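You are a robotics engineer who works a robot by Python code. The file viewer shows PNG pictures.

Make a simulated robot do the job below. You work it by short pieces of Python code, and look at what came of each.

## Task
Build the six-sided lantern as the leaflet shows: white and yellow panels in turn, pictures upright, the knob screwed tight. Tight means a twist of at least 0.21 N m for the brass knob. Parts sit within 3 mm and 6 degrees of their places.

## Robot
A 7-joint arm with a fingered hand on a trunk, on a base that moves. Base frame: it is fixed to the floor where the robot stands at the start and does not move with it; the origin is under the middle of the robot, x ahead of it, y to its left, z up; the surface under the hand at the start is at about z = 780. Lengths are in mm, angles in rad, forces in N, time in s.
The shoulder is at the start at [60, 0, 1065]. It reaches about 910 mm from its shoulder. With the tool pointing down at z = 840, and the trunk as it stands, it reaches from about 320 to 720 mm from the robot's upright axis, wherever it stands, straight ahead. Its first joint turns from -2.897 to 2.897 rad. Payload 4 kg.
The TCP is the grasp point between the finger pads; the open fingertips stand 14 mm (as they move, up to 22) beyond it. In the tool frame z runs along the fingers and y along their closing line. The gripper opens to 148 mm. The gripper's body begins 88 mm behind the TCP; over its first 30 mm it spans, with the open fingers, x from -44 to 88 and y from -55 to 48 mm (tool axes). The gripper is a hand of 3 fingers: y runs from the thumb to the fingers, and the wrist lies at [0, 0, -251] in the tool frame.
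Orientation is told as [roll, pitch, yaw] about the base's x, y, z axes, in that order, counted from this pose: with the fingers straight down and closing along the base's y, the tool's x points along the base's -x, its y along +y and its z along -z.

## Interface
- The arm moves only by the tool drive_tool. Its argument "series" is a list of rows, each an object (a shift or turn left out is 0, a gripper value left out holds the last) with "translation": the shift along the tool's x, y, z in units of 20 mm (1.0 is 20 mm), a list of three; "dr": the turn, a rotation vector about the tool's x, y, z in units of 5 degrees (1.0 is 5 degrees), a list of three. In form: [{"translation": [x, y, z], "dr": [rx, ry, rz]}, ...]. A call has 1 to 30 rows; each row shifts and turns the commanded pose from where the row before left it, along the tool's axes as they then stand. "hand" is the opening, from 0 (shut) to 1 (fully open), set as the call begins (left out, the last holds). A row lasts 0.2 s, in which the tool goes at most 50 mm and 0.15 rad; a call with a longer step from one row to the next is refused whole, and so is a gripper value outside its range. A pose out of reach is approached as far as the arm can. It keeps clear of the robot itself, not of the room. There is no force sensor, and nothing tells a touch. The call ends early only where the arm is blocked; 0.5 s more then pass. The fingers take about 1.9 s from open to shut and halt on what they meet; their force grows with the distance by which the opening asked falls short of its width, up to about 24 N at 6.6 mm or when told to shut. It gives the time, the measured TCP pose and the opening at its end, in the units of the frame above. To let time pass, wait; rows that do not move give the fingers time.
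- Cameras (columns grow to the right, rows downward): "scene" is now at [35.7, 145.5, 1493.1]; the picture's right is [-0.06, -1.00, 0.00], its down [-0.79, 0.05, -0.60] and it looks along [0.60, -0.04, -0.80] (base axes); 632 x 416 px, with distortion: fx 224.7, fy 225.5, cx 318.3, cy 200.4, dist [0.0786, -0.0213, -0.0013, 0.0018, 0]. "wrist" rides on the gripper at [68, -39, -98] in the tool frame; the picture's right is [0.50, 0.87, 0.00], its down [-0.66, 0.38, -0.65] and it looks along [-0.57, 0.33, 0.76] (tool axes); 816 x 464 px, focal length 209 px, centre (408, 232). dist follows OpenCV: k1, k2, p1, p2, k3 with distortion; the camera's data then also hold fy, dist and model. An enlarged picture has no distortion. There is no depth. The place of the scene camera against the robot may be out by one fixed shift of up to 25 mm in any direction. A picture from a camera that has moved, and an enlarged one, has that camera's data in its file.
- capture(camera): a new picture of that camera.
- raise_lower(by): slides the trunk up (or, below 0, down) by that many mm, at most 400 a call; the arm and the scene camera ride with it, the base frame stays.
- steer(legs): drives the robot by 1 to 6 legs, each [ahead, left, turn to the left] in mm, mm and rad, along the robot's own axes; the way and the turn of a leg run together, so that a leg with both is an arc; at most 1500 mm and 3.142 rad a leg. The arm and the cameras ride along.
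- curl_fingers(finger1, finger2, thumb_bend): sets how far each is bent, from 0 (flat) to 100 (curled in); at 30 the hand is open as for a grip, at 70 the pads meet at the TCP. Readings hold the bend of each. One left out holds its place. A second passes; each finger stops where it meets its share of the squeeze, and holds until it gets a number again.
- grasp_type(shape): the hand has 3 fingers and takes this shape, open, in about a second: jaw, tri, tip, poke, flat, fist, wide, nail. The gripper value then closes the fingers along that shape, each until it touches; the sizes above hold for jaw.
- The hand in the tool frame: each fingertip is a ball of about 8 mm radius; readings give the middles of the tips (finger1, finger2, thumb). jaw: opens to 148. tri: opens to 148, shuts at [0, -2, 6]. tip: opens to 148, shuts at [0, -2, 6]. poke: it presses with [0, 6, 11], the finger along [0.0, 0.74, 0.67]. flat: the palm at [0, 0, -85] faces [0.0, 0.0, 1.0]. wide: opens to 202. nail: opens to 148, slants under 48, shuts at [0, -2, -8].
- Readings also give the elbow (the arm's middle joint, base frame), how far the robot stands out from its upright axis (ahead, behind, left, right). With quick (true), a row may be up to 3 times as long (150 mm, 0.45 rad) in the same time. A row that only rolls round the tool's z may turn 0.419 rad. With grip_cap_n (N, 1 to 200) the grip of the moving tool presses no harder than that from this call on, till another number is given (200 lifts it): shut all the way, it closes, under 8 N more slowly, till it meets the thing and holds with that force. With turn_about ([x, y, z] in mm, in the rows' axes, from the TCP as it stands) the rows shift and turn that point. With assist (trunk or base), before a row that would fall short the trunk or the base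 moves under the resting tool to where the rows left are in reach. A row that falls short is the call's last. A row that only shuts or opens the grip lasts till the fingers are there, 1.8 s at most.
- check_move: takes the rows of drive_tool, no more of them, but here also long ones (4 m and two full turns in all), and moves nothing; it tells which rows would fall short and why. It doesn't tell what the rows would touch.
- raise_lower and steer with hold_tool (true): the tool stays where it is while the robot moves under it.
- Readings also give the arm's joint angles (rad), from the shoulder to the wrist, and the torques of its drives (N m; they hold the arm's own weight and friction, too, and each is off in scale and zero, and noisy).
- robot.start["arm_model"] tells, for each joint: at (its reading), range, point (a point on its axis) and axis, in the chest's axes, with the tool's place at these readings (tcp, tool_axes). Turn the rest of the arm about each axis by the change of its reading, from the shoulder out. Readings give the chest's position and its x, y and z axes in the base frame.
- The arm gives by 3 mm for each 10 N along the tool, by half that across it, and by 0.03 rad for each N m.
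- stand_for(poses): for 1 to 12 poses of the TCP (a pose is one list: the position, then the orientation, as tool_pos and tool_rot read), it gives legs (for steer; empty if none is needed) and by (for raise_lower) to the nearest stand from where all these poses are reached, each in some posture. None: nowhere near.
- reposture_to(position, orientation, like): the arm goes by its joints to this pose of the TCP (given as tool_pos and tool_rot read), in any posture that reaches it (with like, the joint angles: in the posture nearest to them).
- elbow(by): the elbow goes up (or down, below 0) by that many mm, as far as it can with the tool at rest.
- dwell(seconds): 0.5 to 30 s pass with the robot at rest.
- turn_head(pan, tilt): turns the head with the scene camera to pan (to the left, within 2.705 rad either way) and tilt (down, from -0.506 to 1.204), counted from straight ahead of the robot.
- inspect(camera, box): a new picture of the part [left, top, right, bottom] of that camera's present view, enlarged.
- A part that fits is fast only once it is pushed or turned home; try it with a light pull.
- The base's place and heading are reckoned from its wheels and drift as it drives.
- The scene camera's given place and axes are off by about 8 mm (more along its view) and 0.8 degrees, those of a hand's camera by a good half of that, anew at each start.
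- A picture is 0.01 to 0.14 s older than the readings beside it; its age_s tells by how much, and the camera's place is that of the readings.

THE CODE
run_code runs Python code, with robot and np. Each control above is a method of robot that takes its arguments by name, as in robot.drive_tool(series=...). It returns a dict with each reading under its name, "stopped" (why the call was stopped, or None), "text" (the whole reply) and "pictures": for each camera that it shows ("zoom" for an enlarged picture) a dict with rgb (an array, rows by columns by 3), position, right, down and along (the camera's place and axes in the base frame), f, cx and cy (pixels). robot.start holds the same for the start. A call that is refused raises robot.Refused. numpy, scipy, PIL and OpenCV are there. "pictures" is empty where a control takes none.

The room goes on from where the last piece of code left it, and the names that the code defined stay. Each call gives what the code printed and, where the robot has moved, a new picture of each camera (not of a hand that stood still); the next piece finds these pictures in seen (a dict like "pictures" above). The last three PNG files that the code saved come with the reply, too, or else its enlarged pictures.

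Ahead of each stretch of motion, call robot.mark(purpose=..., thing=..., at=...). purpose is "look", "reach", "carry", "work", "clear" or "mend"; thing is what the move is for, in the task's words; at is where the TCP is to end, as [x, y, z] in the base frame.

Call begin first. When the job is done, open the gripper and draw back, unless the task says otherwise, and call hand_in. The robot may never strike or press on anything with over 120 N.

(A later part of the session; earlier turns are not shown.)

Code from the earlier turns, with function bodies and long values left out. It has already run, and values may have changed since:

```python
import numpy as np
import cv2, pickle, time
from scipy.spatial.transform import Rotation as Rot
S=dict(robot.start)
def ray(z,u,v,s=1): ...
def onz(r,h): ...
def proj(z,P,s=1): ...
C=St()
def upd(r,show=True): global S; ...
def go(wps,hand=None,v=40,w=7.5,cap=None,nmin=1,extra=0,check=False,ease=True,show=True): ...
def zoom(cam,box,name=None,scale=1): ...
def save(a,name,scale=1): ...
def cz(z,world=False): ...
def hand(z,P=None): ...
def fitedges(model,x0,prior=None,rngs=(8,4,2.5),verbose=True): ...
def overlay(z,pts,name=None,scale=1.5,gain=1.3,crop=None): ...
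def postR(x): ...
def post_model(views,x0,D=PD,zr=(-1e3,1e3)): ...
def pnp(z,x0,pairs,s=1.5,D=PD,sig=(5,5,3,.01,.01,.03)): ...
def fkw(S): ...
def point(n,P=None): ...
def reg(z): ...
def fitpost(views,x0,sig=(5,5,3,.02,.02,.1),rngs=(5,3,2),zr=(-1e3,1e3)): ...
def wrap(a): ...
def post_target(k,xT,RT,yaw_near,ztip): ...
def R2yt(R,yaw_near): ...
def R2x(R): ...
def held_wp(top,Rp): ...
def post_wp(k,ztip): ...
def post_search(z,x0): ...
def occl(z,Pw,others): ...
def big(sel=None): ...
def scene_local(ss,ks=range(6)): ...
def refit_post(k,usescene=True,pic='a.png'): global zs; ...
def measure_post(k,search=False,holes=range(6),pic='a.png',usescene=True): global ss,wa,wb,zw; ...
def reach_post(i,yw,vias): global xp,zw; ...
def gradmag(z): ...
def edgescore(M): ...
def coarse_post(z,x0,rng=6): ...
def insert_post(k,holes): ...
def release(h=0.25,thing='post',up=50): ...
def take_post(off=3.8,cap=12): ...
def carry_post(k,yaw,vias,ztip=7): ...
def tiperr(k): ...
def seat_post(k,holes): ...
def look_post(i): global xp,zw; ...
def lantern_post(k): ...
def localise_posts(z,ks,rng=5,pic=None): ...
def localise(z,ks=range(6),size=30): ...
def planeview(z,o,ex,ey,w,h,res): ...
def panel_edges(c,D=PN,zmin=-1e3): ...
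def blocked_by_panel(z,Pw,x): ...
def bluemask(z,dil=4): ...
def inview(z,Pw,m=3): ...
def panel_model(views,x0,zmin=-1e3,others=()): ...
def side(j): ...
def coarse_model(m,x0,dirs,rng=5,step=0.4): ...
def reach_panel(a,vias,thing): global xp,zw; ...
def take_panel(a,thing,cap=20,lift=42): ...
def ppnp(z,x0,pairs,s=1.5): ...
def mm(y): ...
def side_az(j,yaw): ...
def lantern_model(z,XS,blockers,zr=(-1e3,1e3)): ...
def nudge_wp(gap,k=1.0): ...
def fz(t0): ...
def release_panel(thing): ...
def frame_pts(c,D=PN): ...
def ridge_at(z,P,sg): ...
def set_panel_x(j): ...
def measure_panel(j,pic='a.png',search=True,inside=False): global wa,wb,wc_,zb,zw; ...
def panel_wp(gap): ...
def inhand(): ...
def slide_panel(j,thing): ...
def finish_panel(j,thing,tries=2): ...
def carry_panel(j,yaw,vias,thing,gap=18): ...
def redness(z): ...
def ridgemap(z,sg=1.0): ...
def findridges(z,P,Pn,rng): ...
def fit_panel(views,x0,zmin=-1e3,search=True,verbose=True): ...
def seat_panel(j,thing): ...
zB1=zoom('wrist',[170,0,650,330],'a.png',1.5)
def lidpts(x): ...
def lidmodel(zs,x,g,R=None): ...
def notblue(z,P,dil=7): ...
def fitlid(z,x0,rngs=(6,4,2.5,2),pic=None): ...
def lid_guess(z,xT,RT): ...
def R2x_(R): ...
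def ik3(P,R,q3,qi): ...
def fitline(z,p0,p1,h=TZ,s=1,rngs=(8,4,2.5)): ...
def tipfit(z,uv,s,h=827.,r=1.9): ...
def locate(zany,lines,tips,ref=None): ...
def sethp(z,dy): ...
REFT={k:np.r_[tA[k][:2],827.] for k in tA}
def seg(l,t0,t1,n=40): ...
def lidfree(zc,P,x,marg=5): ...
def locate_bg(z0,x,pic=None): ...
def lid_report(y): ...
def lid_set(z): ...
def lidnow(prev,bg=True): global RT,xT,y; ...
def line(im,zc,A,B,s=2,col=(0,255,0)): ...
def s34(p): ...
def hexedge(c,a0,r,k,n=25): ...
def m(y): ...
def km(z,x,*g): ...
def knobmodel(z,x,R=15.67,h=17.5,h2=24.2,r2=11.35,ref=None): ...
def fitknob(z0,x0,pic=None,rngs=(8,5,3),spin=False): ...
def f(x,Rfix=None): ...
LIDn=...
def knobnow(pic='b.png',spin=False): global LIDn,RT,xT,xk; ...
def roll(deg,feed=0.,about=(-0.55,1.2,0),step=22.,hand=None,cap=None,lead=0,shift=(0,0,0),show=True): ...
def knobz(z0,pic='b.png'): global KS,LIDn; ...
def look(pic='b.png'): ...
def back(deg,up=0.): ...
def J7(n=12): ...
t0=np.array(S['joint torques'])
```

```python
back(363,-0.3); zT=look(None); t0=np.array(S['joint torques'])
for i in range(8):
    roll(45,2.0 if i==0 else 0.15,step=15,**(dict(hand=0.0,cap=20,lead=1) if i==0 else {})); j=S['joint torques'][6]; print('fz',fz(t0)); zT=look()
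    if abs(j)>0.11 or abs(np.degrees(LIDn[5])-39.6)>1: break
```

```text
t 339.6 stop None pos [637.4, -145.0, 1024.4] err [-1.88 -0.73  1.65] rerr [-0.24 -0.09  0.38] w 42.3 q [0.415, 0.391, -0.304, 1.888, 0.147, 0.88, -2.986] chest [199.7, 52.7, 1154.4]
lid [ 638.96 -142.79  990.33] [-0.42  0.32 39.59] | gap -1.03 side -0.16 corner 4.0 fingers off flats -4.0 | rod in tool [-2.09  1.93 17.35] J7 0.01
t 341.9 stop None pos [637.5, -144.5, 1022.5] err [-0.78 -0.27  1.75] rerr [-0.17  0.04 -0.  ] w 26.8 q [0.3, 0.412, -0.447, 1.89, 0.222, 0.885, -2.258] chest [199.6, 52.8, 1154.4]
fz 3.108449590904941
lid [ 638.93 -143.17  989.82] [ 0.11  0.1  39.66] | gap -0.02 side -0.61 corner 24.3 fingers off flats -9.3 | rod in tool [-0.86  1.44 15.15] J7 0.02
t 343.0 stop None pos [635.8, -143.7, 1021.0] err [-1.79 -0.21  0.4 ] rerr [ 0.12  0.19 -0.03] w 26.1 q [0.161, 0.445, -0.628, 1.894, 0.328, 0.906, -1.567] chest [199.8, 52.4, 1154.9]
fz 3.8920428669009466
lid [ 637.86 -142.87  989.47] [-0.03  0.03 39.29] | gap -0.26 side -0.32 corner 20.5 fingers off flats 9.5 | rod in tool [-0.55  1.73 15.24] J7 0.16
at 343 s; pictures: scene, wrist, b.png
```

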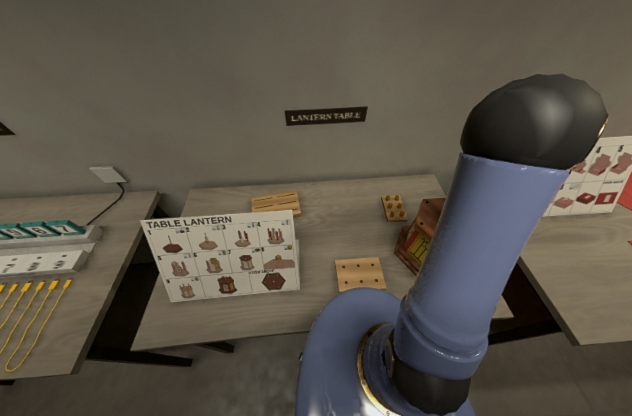

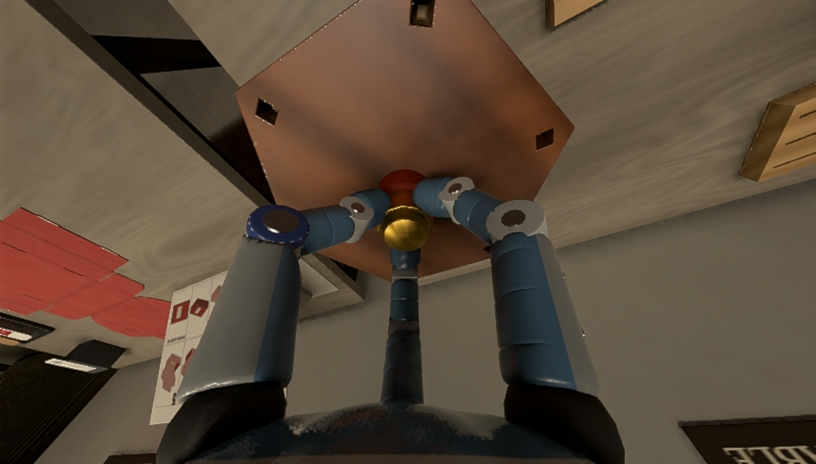

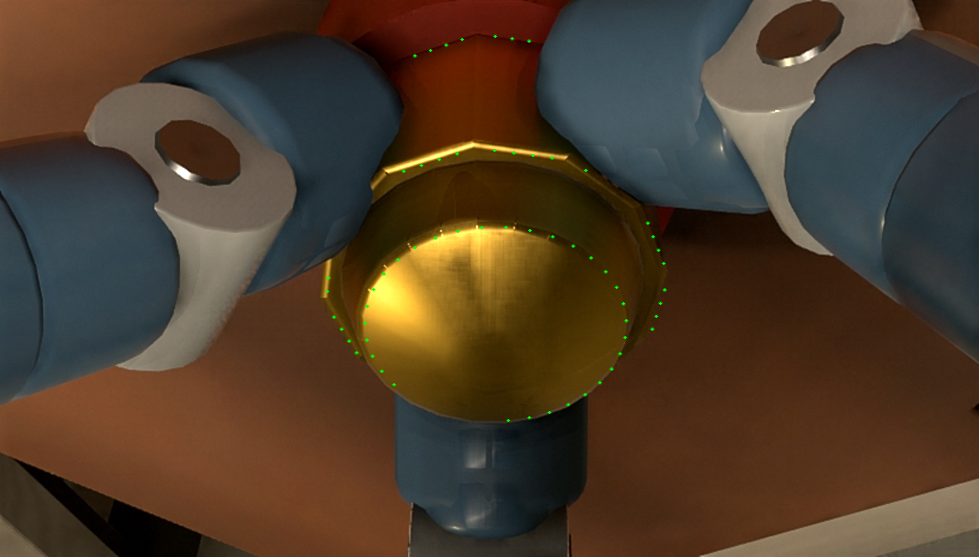

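```python
print(S['fingertips'],S['bend'])
roll(14,-0.2,step=7,hand=0.0,cap=200); print('fz',fz(t0),S['joint torques'],S['fingertips']); zT=look()
```

```text
[[17.7, 5.4, 4.2], [-15.8, 10.0, 4.0], [0.3, -15.7, 4.1]] [65.0, 65.0, 64.0]
t 343.8 stop None pos [635.6, -143.7, 1021.1] err [-1.92 -0.52  0.3 ] rerr [0.26 0.17 0.27] w 26.0 q [0.127, 0.459, -0.674, 1.892, 0.36, 0.915, -1.354] chest [199.5, 52.6, 1155.0]
fz 0.9466206127101859 [-1.48, -12.3, -1.46, -6.84, 0.84, -0.2, 0.29] [[17.7, 5.4, 4.2], [-15.8, 10.0, 4.0], [-0.2, -15.1, 3.3]]
lid [ 638.45 -142.74  988.84] [-0.21  0.15 39.26] | gap -0.20 side 0.12 corner 8.4 fingers off flats 7.6 | rod in tool [-0.18  2.2  15.4 ] J7 0.29
at 344 s; pictures: scene, wrist, b.png
```

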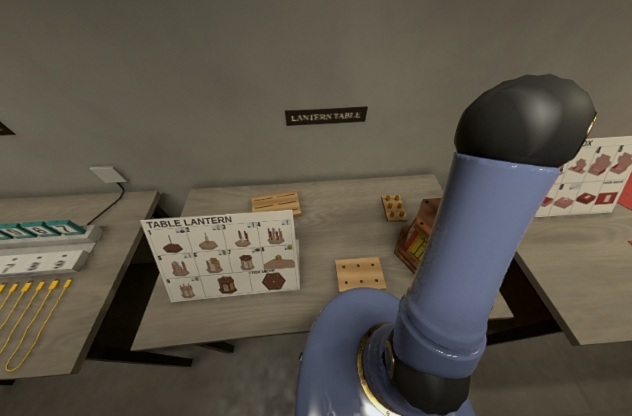

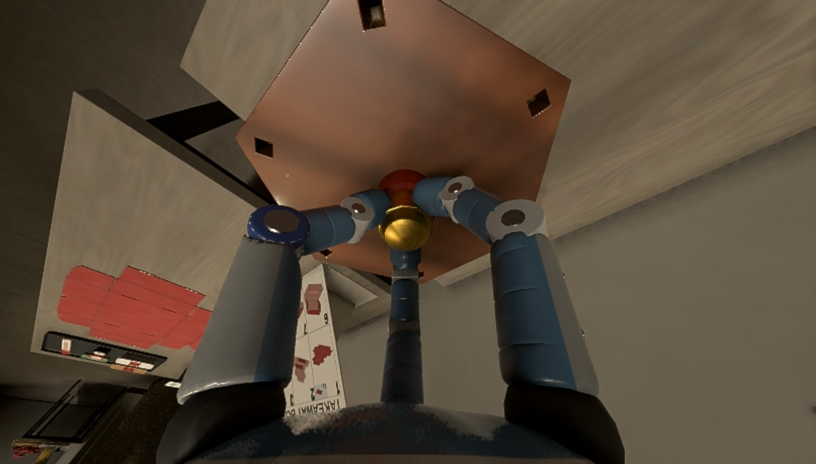

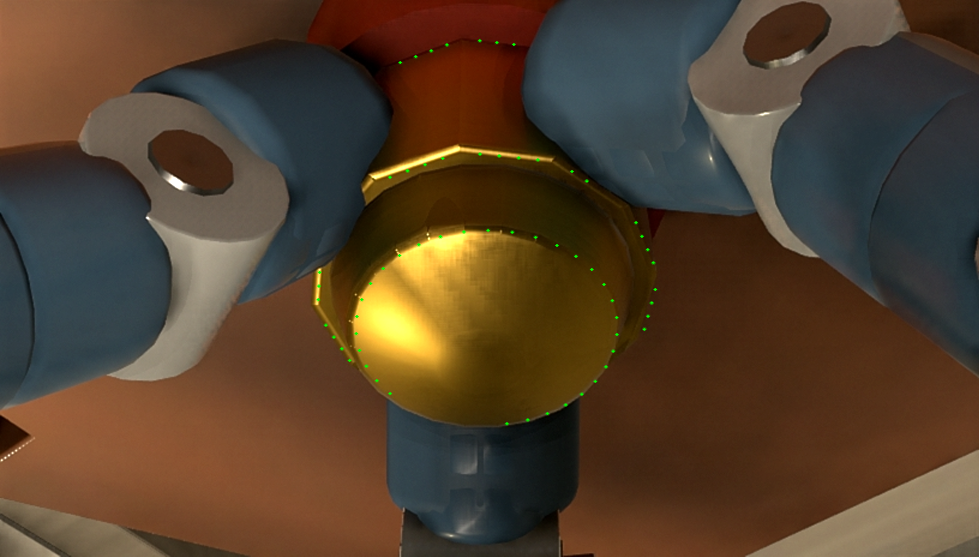

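```python
roll(8,0.,step=4); print('fz',fz(t0),S['joint torques'],S['fingertips']); zT=look()
```

```text
t 344.4 stop None pos [634.8, -144.4, 1022.4] err [-2.71 -1.4   1.6 ] rerr [-0.32 -0.11  0.36] w 25.5 q [0.101, 0.461, -0.703, 1.901, 0.372, 0.906, -1.227] chest [199.9, 52.4, 1155.0]
fz 1.7349695317675542 [-1.75, -12.81, -1.07, -5.52, 0.62, 0.64, 0.02] [[18.0, 4.0, 4.1], [-14.2, 10.0, 4.0], [0.1, -13.2, 3.3]]
lid [ 637.96 -143.04  989.85] [-0.11 -0.03 39.12] | gap -0.04 side -0.33 corner 1.1 fingers off flats 6.9 | rod in tool [ 1.12  2.42 15.18] J7 0.02
at 344 s; pictures: scene, wrist, b.png
```

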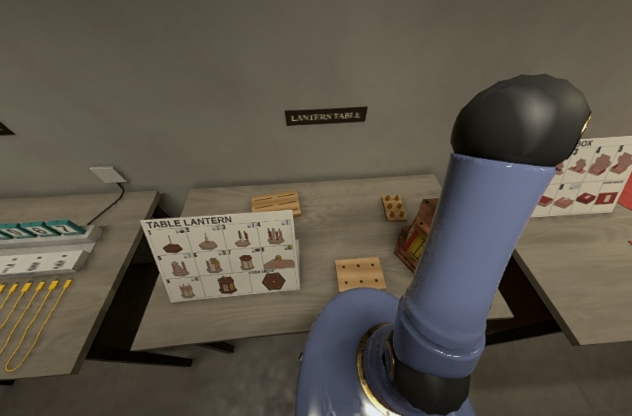

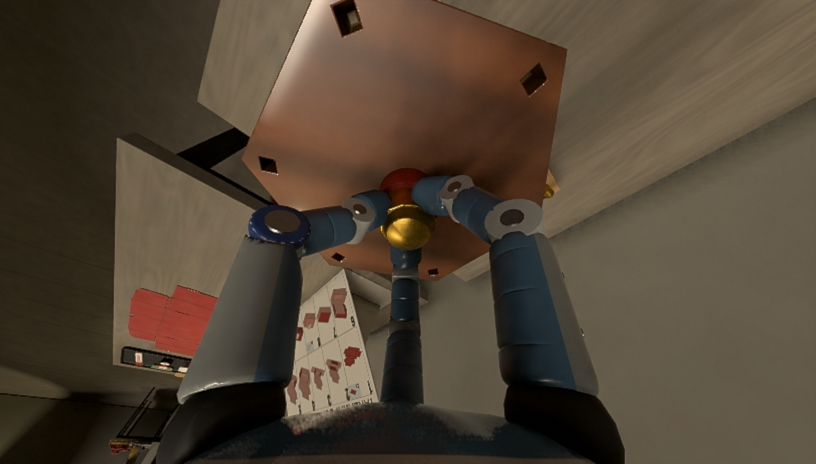

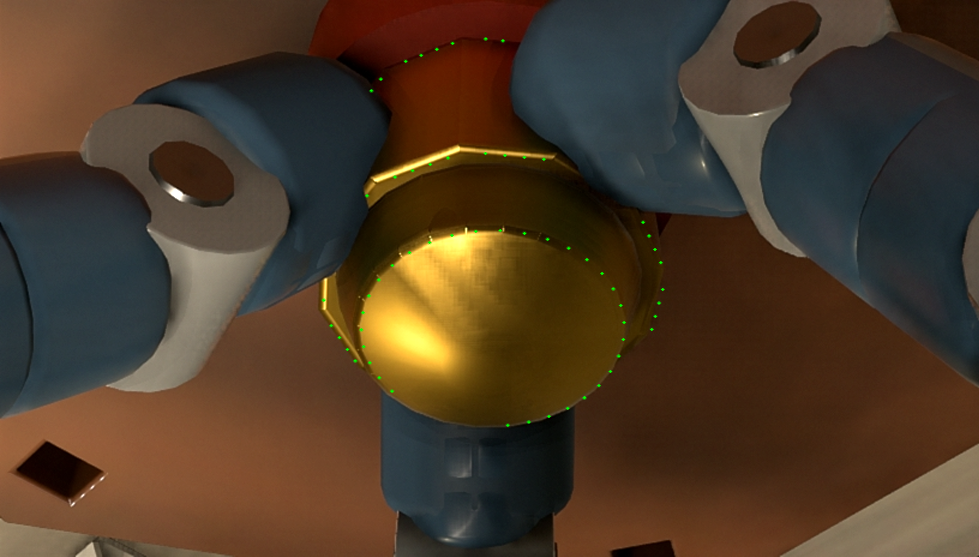

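```python
for i in range(2):
    r=robot.dwell(seconds=0.5); upd(r,False); print(S['time_s'],S['joint torques'],S['fingertips'],S['bend'],S['gripper_width'])
zT=look()
z1=zoom('wrist',[310,150,500,280],'a.png',1.5)
```

```text
344.9 [-1.83, -11.98, -0.7, -5.03, 0.67, 0.83, 0.1] [[18.0, 4.0, 4.1], [-14.2, 10.0, 4.0], [0.1, -13.2, 3.3]] [65.0, 66.0, 64.0] 25.5
345.4 [-1.81, -12.07, -0.55, -4.95, 0.65, 0.84, 0.07] [[18.0, 4.0, 4.1], [-14.2, 10.0, 4.0], [0.1, -13.2, 3.3]] [65.0, 66.0, 64.0] 25.5
lid [ 637.61 -143.17  989.76] [-0.03 -0.   39.16] | gap -0.02 side -0.29 corner 1.7 fingers off flats 6.3 | rod in tool [ 1.11  2.37 15.12] J7 0.07
at 345 s; pictures: scene, wrist, b.png, a.png
```

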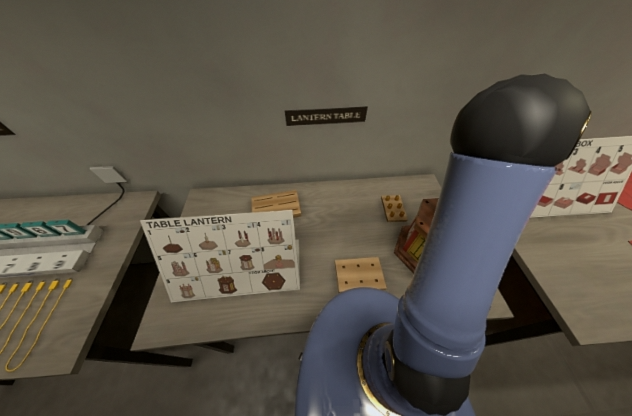

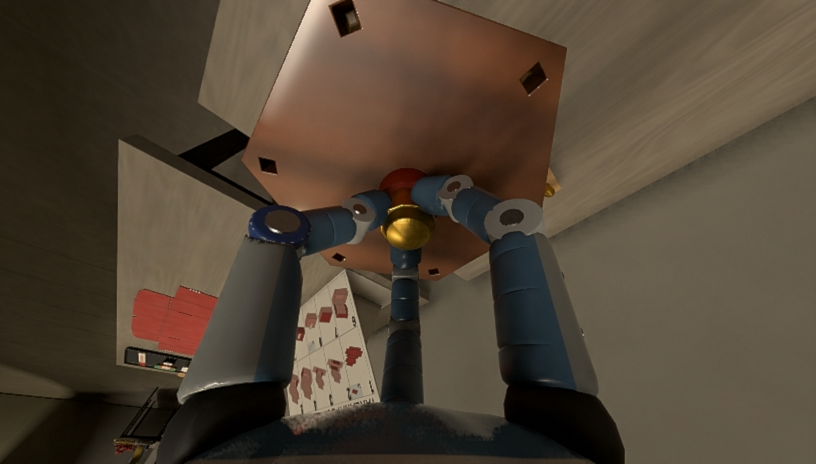

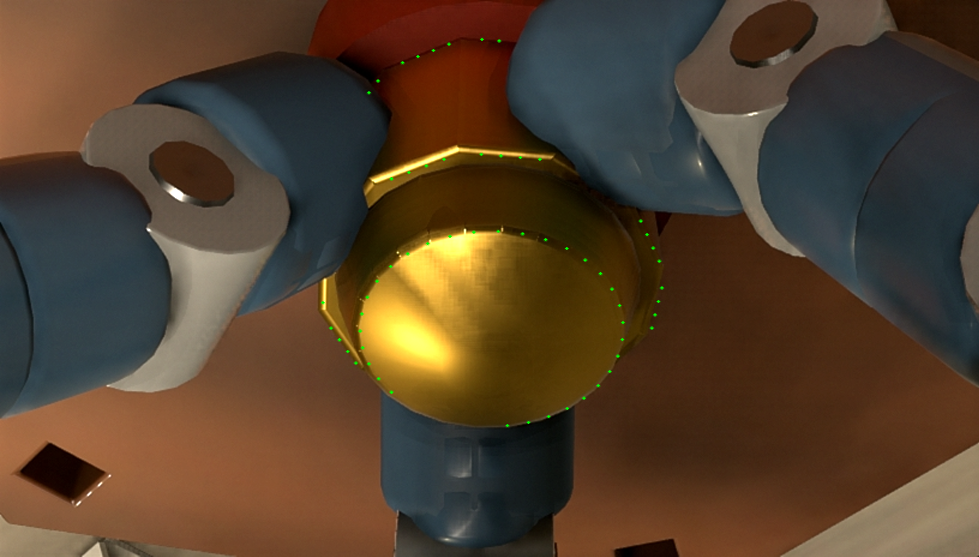

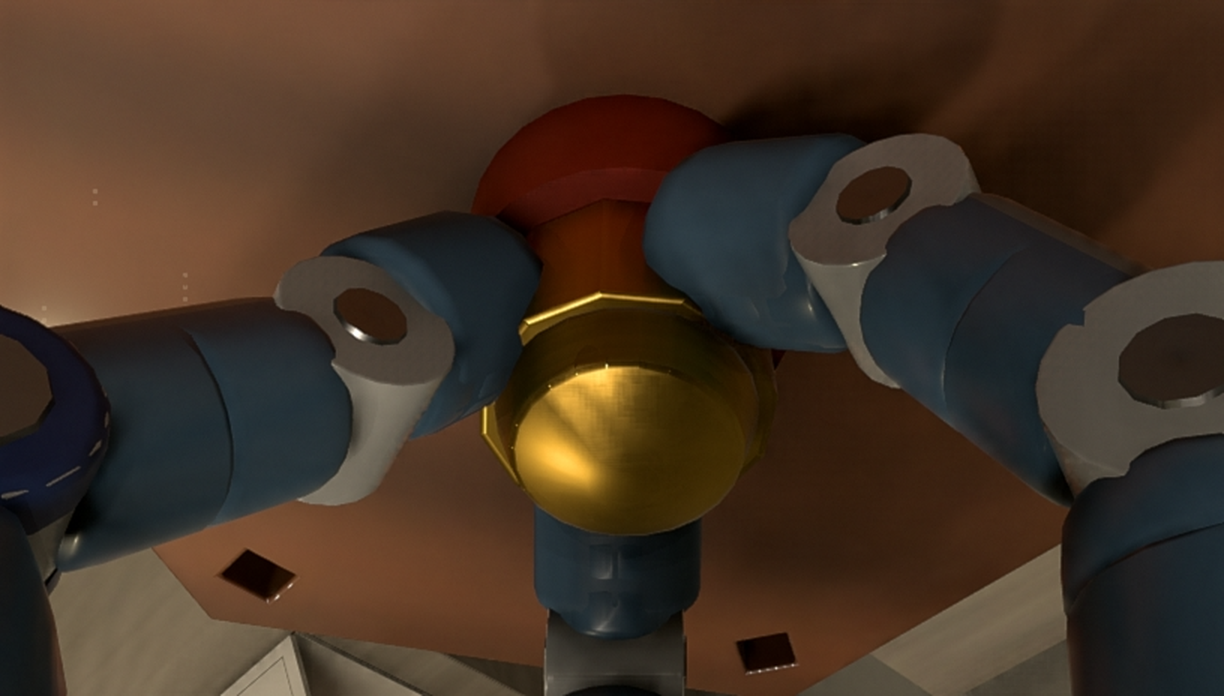

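```python
roll(6.5,-1.5,step=7,hand=0.28,lead=1); zT=look(); print(S['fingertips'])
```

```text
t 347.0 stop None pos [636.6, -141.9, 1023.3] err [-0.92  0.95  1.  ] rerr [-0.24  0.14  0.33] w 40.6 q [0.079, 0.466, -0.728, 1.895, 0.382, 0.92, -1.115] chest [199.8, 52.9, 1155.0]
lid [ 637.88 -143.19  989.69] [-0.08  0.06 38.94] | gap -0.05 side -0.43 corner 0.4 fingers off flats 1.1 | rod in tool [-0.88  0.33 17.  ] J7 -0.03
[[25.0, 14.7, 6.1], [-25.0, 13.4, 6.2], [-0.1, -29.0, 5.5]]
at 347 s; pictures: scene, wrist, b.png
```

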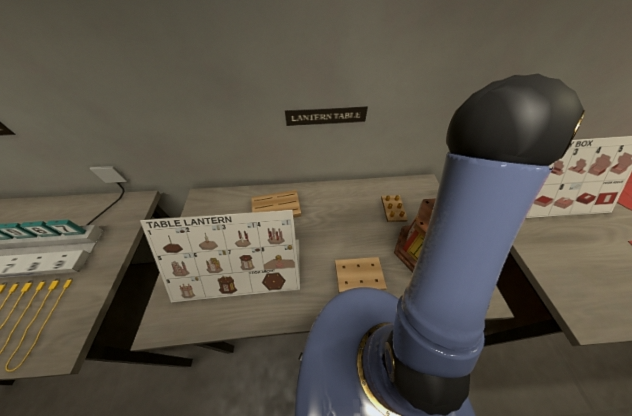

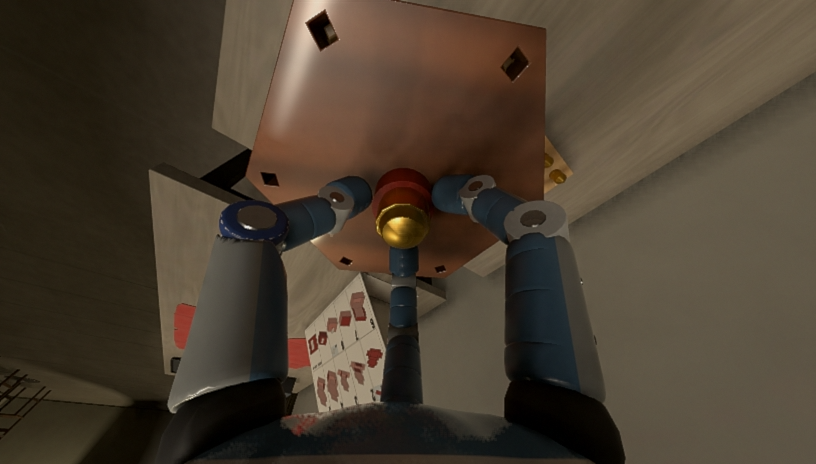

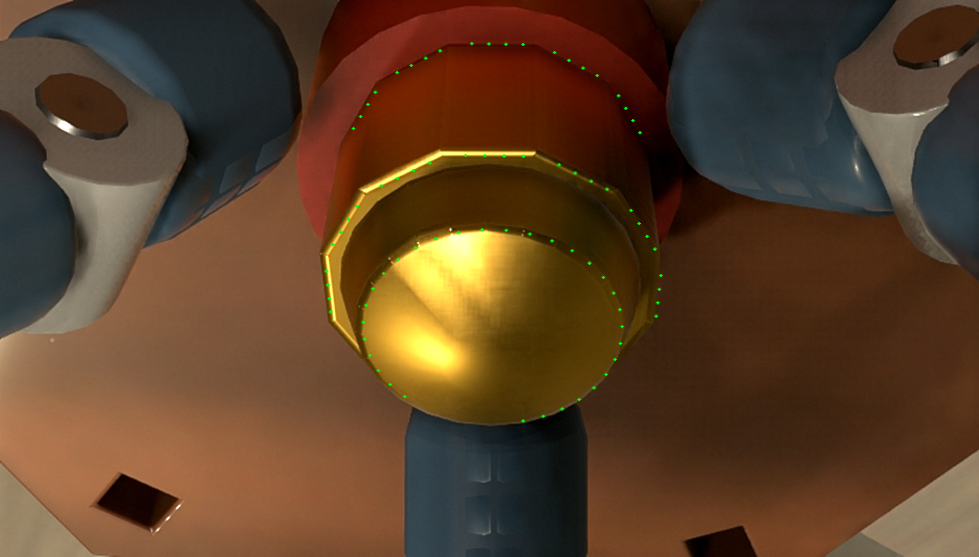

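```python
t0=np.array(S['joint torques']); K0=np.degrees(KS[2])-np.degrees(LIDn[5]); REC=[]
for i in range(5):
    roll(5,0.6 if i==0 else 0.,step=5,**(dict(hand=0.0,cap=200,lead=1) if i==0 else {}),show=False); j=S['joint torques'][6]; zT=look()
    dk=(K0-(np.degrees(KS[2])-np.degrees(LIDn[5]))+10)%30-10; REC.append((5*i+5,dk,j)); print('   hand',5*i+5,'knob',round(dk,1),'J7',j,'fz',round(fz(t0),1),S['fingertips'])
    if j>0.30: break
```

```text
lid [ 638.06 -142.91  989.91] [ 0.05  0.03 39.11] | gap -0.21 side -0.47 corner 1.0 fingers off flats -4.5 | rod in tool [-1.22  0.39 15.96] J7 0.02
   hand 5 knob -0.5 J7 0.02 fz -2.1 [[15.9, 9.6, 4.4], [-15.8, 11.2, 4.4], [0.3, -18.6, 5.1]]
lid [ 637.82 -143.38  989.47] [ 0.27  0.09 39.16] | gap -1.21 side -0.61 corner 1.2 fingers off flats -9.7 | rod in tool [-1.24  0.41 16.99] J7 0.2
   hand 10 knob -0.7 J7 0.2 fz -3.3 [[16.8, 8.0, 4.1], [-14.7, 12.0, 5.2], [0.3, -18.6, 5.1]]
lid [ 638.28 -143.36  989.66] [ 0.1   0.29 39.25] | gap -1.64 side -0.30 corner 1.0 fingers off flats -14.5 | rod in tool [-1.52  0.5  17.48] J7 0.3
   hand 15 knob -0.3 J7 0.3 fz -5.2 [[17.3, 7.3, 3.3], [-14.7, 12.0, 5.2], [0.3, -18.6, 5.1]]
lid [ 638.21 -142.85  990.03] [ 0.1   0.33 39.2 ] | gap -1.67 side -0.15 corner 28.3 fingers off flats 13.2 | rod in tool [-1.27  0.59 17.35] J7 0.4
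   hand 20 knob 2.3 J7 0.4 fz -4.7 [[17.3, 7.3, 3.3], [-14.7, 12.0, 5.2], [0.3, -18.6, 5.1]]
at 351 s; pictures: scene, wrist, b.png
```

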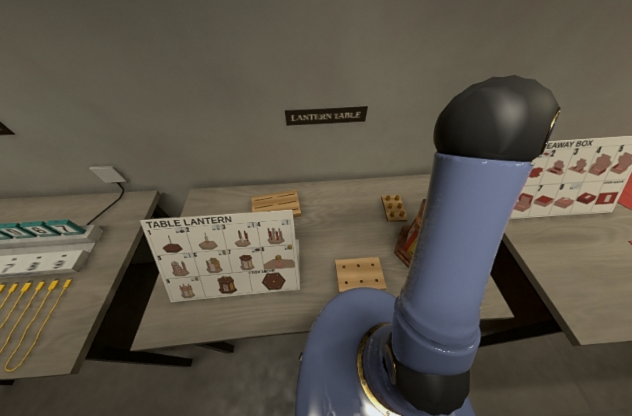

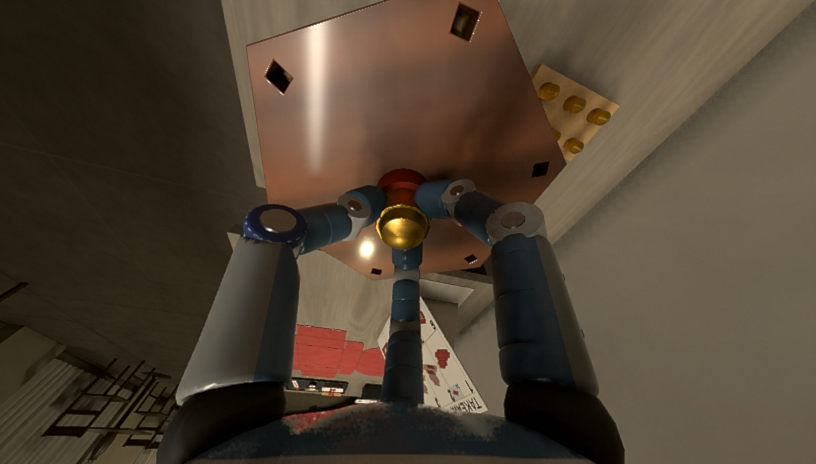

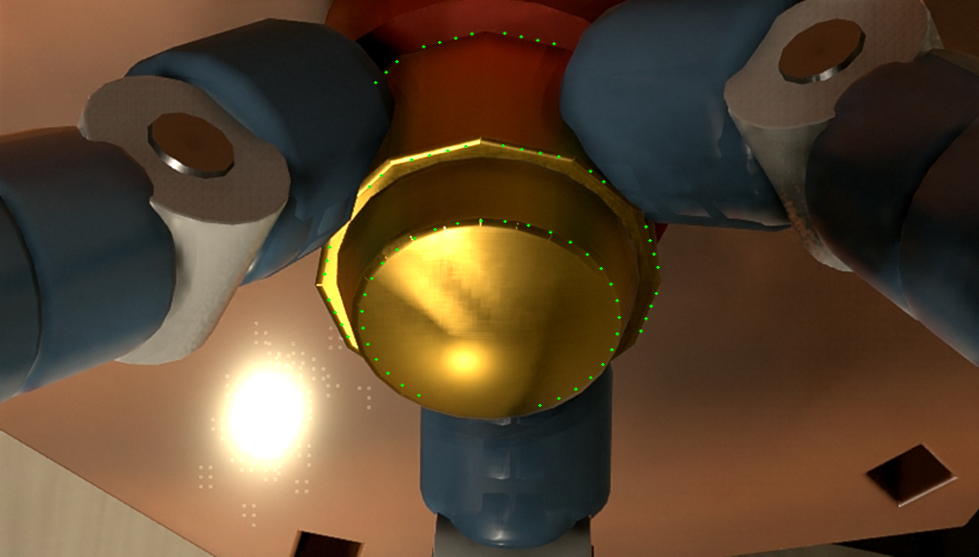

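```python
FT={k:s34(REFT[k]) for k in range(6)}; print(FT)
robot.mark(purpose='clear',thing='brass knob',at=[float(C.p[0]),float(C.p[1]),1060.])
c0=C.p.copy(); go([(c0+[0,0,1],C.yaw+6)],hand=0.28,v=1,extra=1,ease=False); print(S['gripper_width'])
if S['gripper_width']>37:
    go([(c0+[0,0,36],C.yaw,(0,0))],v=25,show=False)
    robot.mark(purpose='reach',thing='finial',at=[float(FT[4][0]),float(FT[4][1]),819.])
    go([(np.array([740.,-85.,1055.]),-115.,(0,0)),(np.array([840.,-32.,985.]),-145.,(0,0)),(np.r_[FT[4][:2],865.],-158.,(0,0))],hand=0.17,v=42)
    zU=zoom('wrist',[0,0,816,464]); reg(zU); q=proj(cz(zU),FT[4]-[0,0,14])[0]
    zU1=zoom('wrist',[q[0]-70,q[1]-40,q[0]+70,q[1]+40],'a.png',1.5)
    zs=zoom('scene',[205,270,245,305]); zz=zoom('scene',[350,120,500,240],'b.png',1.6)
```

```text
{0: array([778.77, -29.74, 827.  ]), 1: array([783.7 , -68.76, 827.  ]), 2: array([819.78, -24.58, 827.  ]), 3: array([824.73, -63.56, 827.  ]), 4: array([860.85, -19.42, 827.  ]), 5: array([865.8 , -58.38, 827.  ])}
t 352.3 stop None pos [635.8, -141.0, 1026.4] err [-1.86  1.41  3.7 ] rerr [-0.23  0.2  -0.33] w 41.6 q [0.026, 0.485, -0.796, 1.892, 0.419, 0.939, -0.894] chest [202.4, 52.2, 1153.9]
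41.6
t 356.2 stop None pos [860.3, -21.3, 864.7] err [-0.55 -1.88 -0.3 ] rerr [-0.05  0.29  0.15] w 26.2 q [-0.059, 1.274, -0.81, 1.042, 0.866, 1.14, 0.649] chest [200.9, 52.5, 1156.3]
at 356 s; pictures: scene, wrist, a.png, b.png
```

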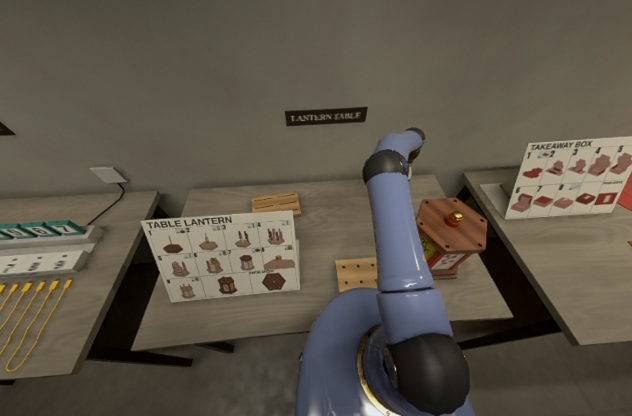

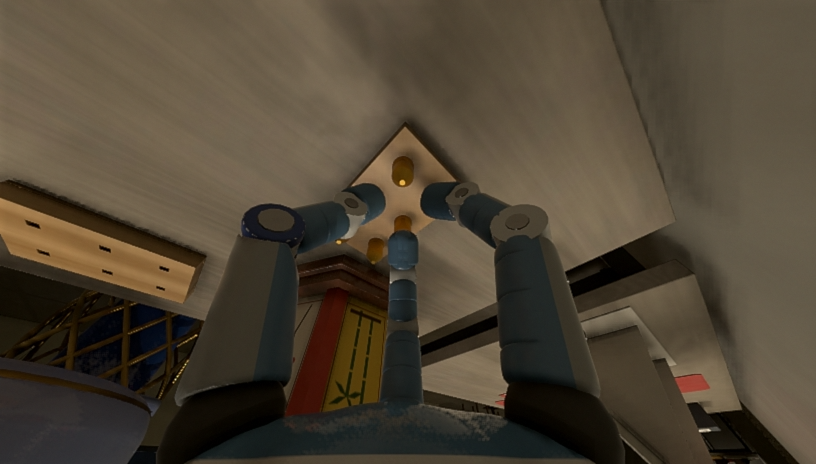

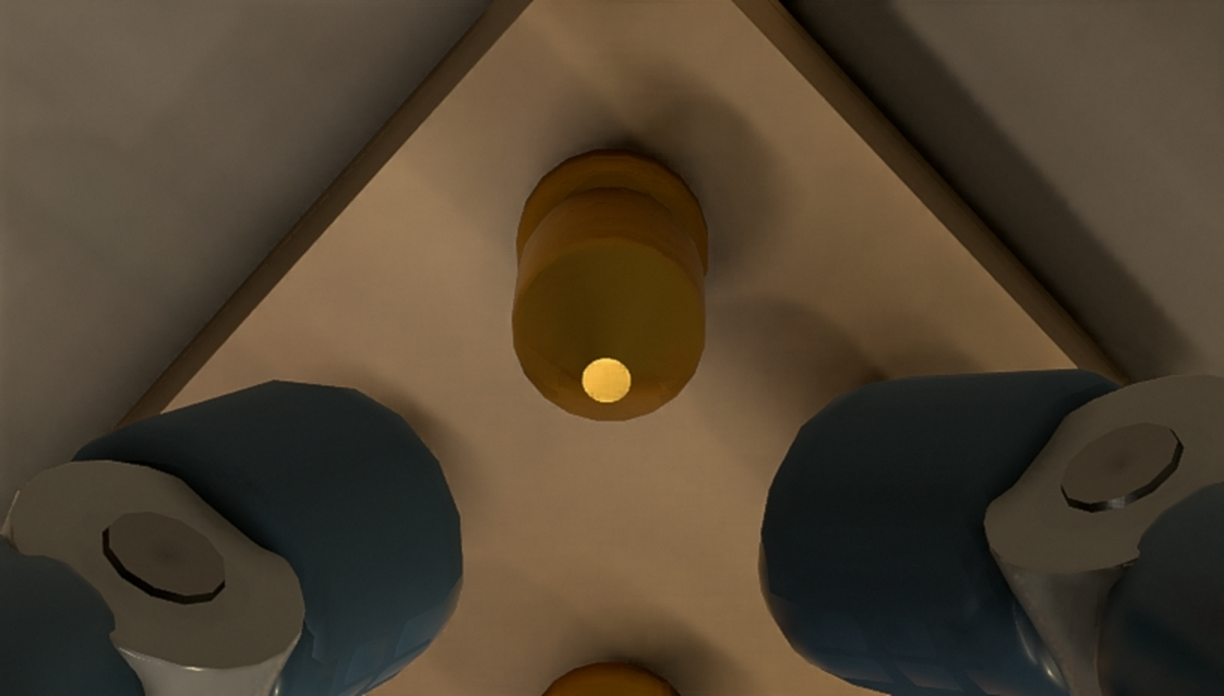

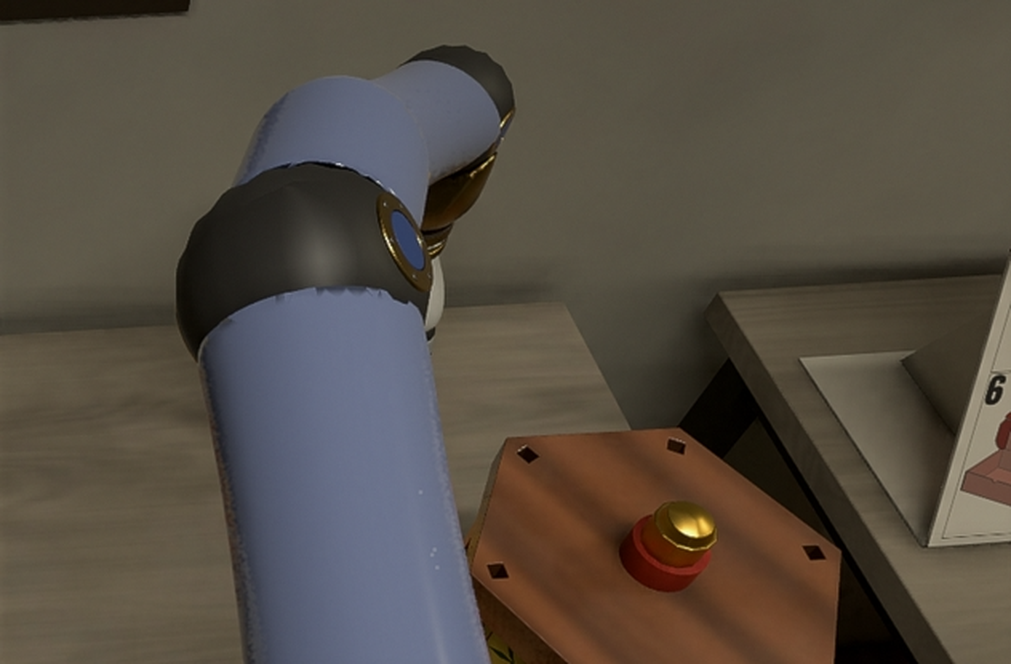

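```python
zz=zoom('scene',[178,272,218,302]); zz2=zoom('wrist',[320,215,400,275])
g=lambda im,k:(255*np.clip(im/255.*k,0,1)**0.8).astype(np.uint8)
save(g(zz['rgb'],1.5),'a.png',1.6); 
im=cv2.resize(g(zB1['rgb'][355:464,430:600],1.6),None,fx=5,fy=5,interpolation=cv2.INTER_CUBIC); save(im,'b.png')
save(np.vstack([g(zU1['rgb'],2),g(zz2['rgb'],2)]),'c.png',1.4)
```

```text
at 356 s; pictures: a.png, b.png, c.png
```

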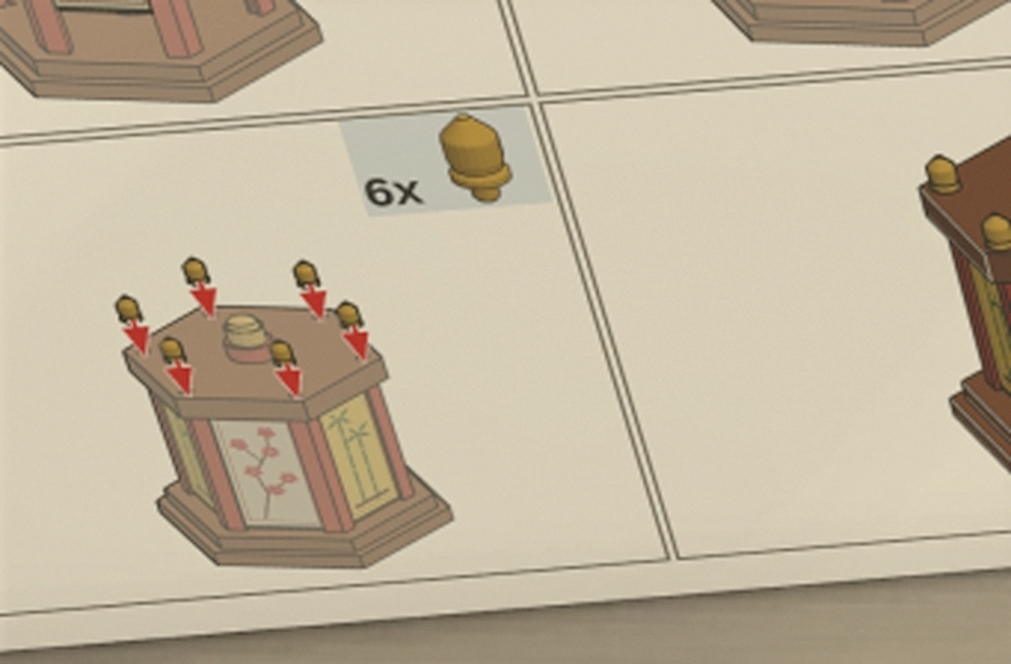

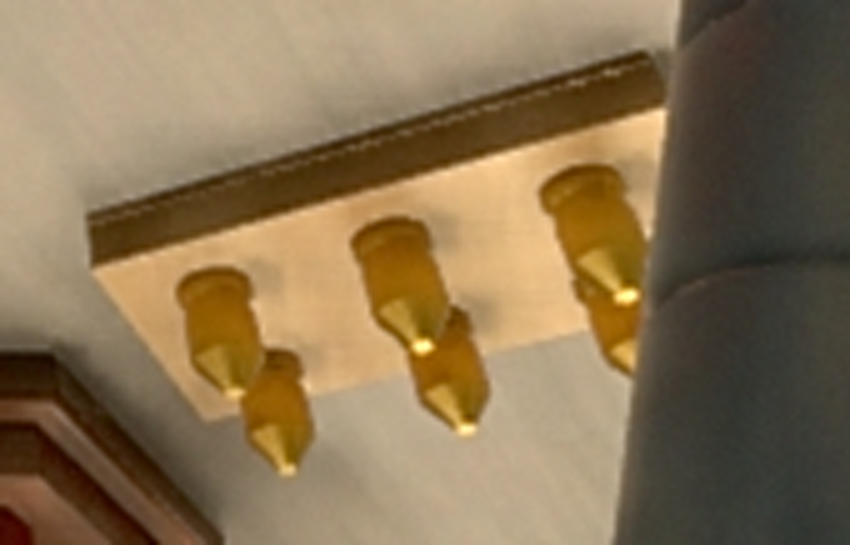

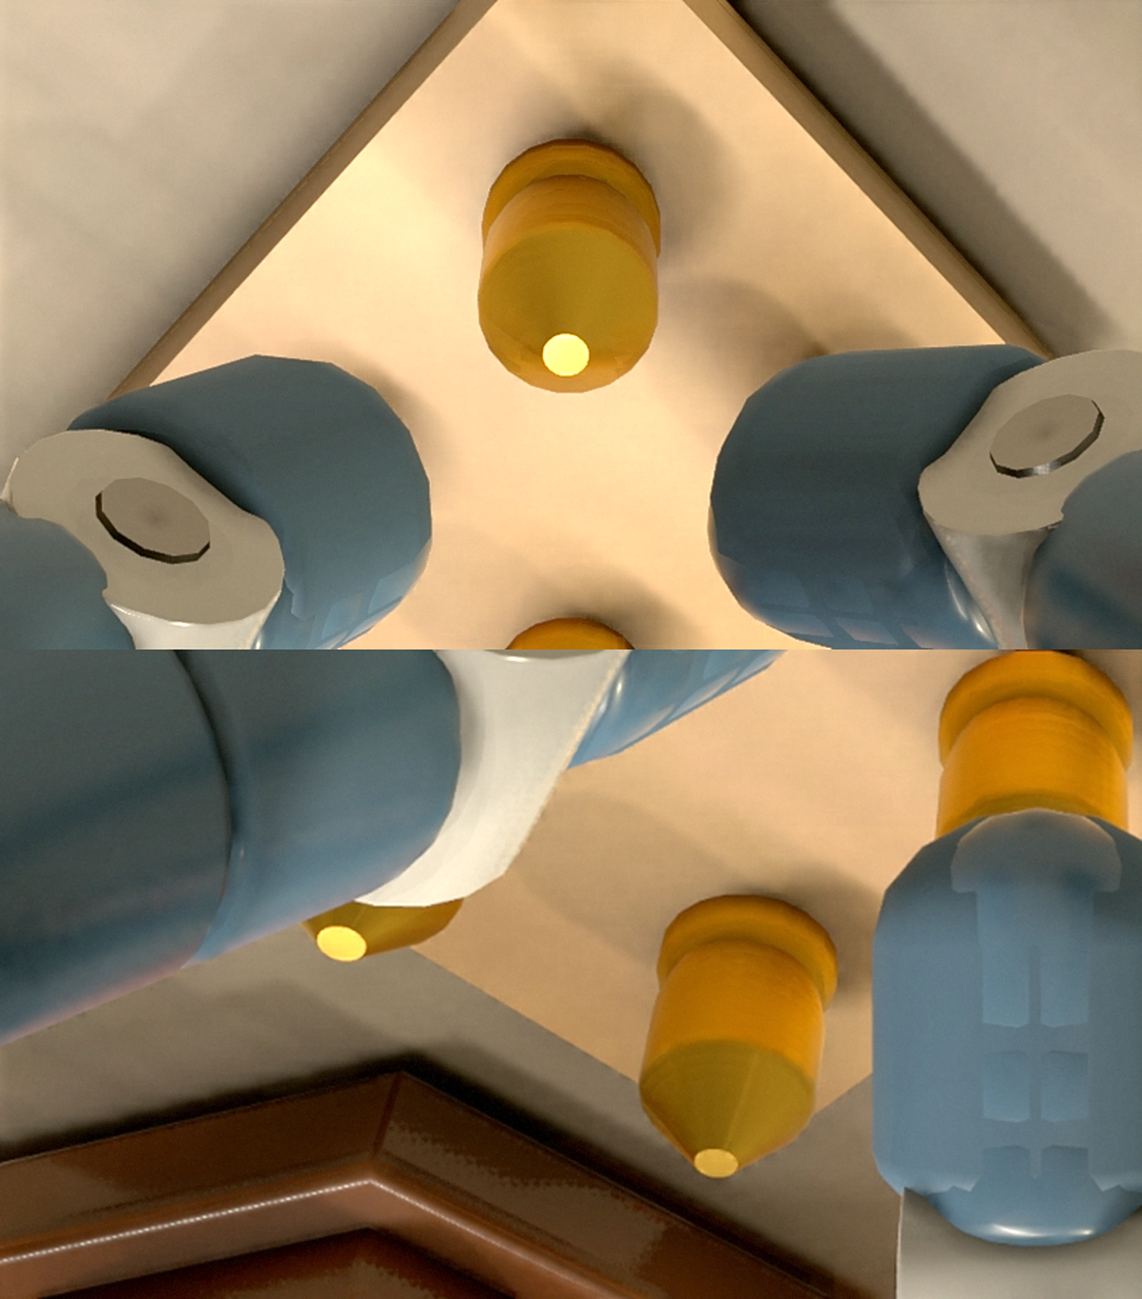

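```python
FG=np.array([2.0,8.5,10.,9.,30.])   # tip radius, barrel radius, tip-to-shoulder, flange radius, tip-to-flange bottom
def finmodel(z,x,g=None,flange=True,ref=None):
    """x: centre of the tip, tilt(2)"""
    g=FG if g is None else g; ref=x if ref is None else ref
    M=Rot.from_rotvec([x[3],x[4],0]).as_matrix(); v=z['position']-ref[:3]; a0=np.arctan2(v[1],v[0]); A=[];B=[]
    el=np.degrees(np.arctan2(np.hypot(v[0],v[1]),v[2]))
    for r,h,a in [(g[0],0,np.linspace(-180,180,20,endpoint=False)),(g[1],-g[2],np.linspace(-180,180,40,endpoint=False) if el<31 else np.linspace(-115,115,30))]+([(g[3],-g[4],np.linspace(-70,70,24))] if flange else []):
        a=a0+np.radians(a); A.append(np.c_[r*np.cos(a),r*np.sin(a),h+0*a]); B.append(np.c_[r*np.cos(a+.01),r*np.sin(a+.01),h+0*a])
    return np.vstack(A)@M.T+x[:3],np.vstack(B)@M.T+x[:3]
za,zb=cz(zU1),cz(zz2)
p4=onz(ray(za,606,380,1.5),827.); p1=onz(ray(zb,716,1163-650,1.4),827.); print(p4,p1)
def m(y): return [(za,*finmodel(za,np.r_[y[:2],y[9],0,0],y[4:9],ref=np.r_[p4,0,0])),(zb,*finmodel(zb,np.r_[y[2:4],y[9],0,0],y[4:9],ref=np.r_[p1,0,0]))]
yf=fitedges(m,np.r_[p4[:2],p1[:2],FG,827.],prior=lambda y:[(y[9]-827)/.1],rngs=(10,6,4,3)); print(yf)
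save(np.vstack([overlay(zz_,[P],None,1.2,1.8) for zz_,P,_ in m(yf)]),'a.png')
Th,Rh=hand(zU); print(Th)
```

```text
[863.73 -15.75 827.  ] [788.23 -63.89 827.  ]
edge fit: n 150 median 0.41 p85 2.25
[863.76 -15.81 788.16 -64.     1.93   8.05   7.94   8.17  27.48 827.  ]
[861.42 -20.76 865.78]
at 356 s; pictures: a.png
```

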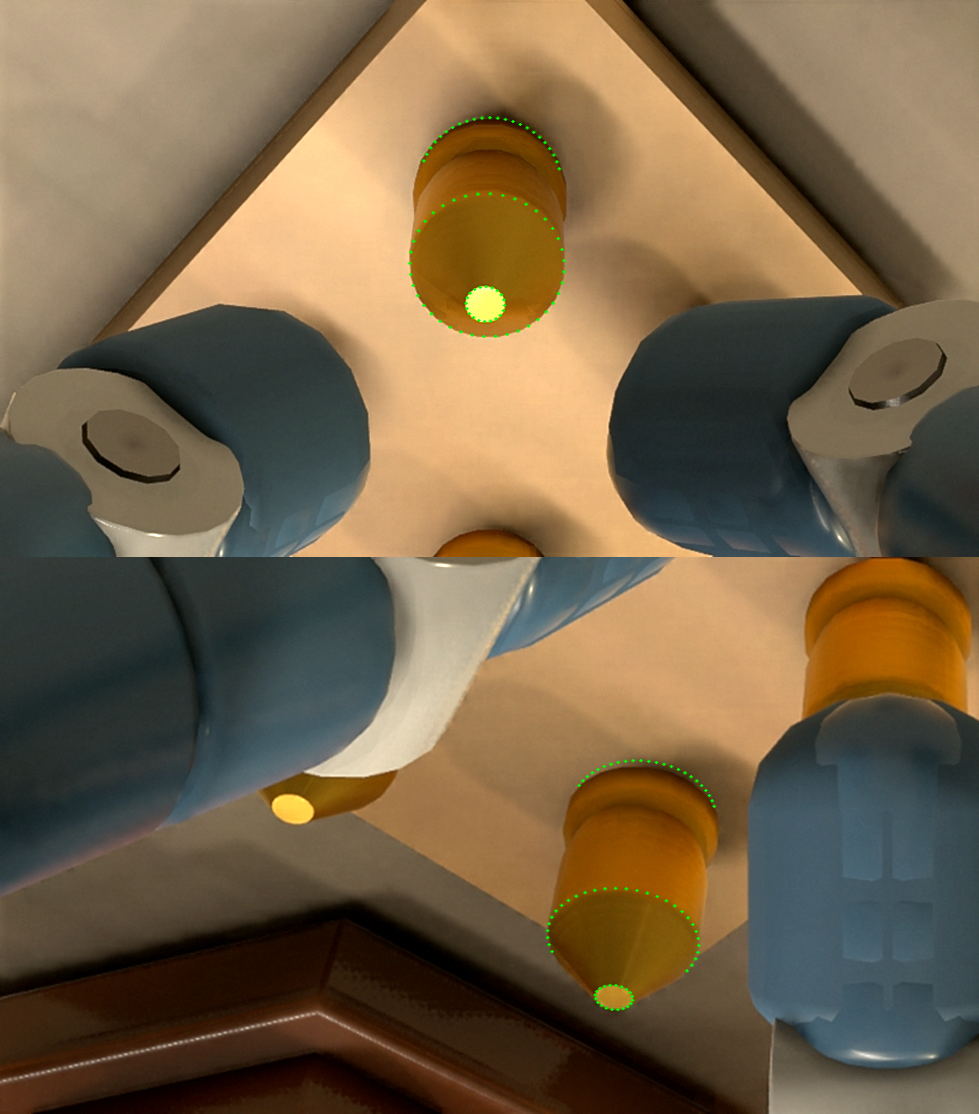

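```python
ZT=824.3
p4=onz(ray(za,606,380,1.5),ZT); p1=onz(ray(zb,716,1163-650,1.4),ZT); print(p4,p1)
yf=fitedges(m,np.r_[p4[:2],p1[:2],1.97,8.2,8.1,9.,24.5,ZT],prior=lambda y:[(y[9]-ZT)/.1,(y[7]-9)/.05],rngs=(4,3,2)); print(yf)
save(np.vstack([overlay(zz_,[P],None,1.2,1.8) for zz_,P,_ in m(yf)]),'a.png')
```

```text
[862.78 -16.82 824.3 ] [785.73 -65.94 824.3 ]
edge fit: n 151 median 0.37 p85 1.71
[862.79 -16.88 785.65 -66.04   1.97   8.22   8.14   9.    24.67 824.3 ]
at 356 s; pictures: a.png
```

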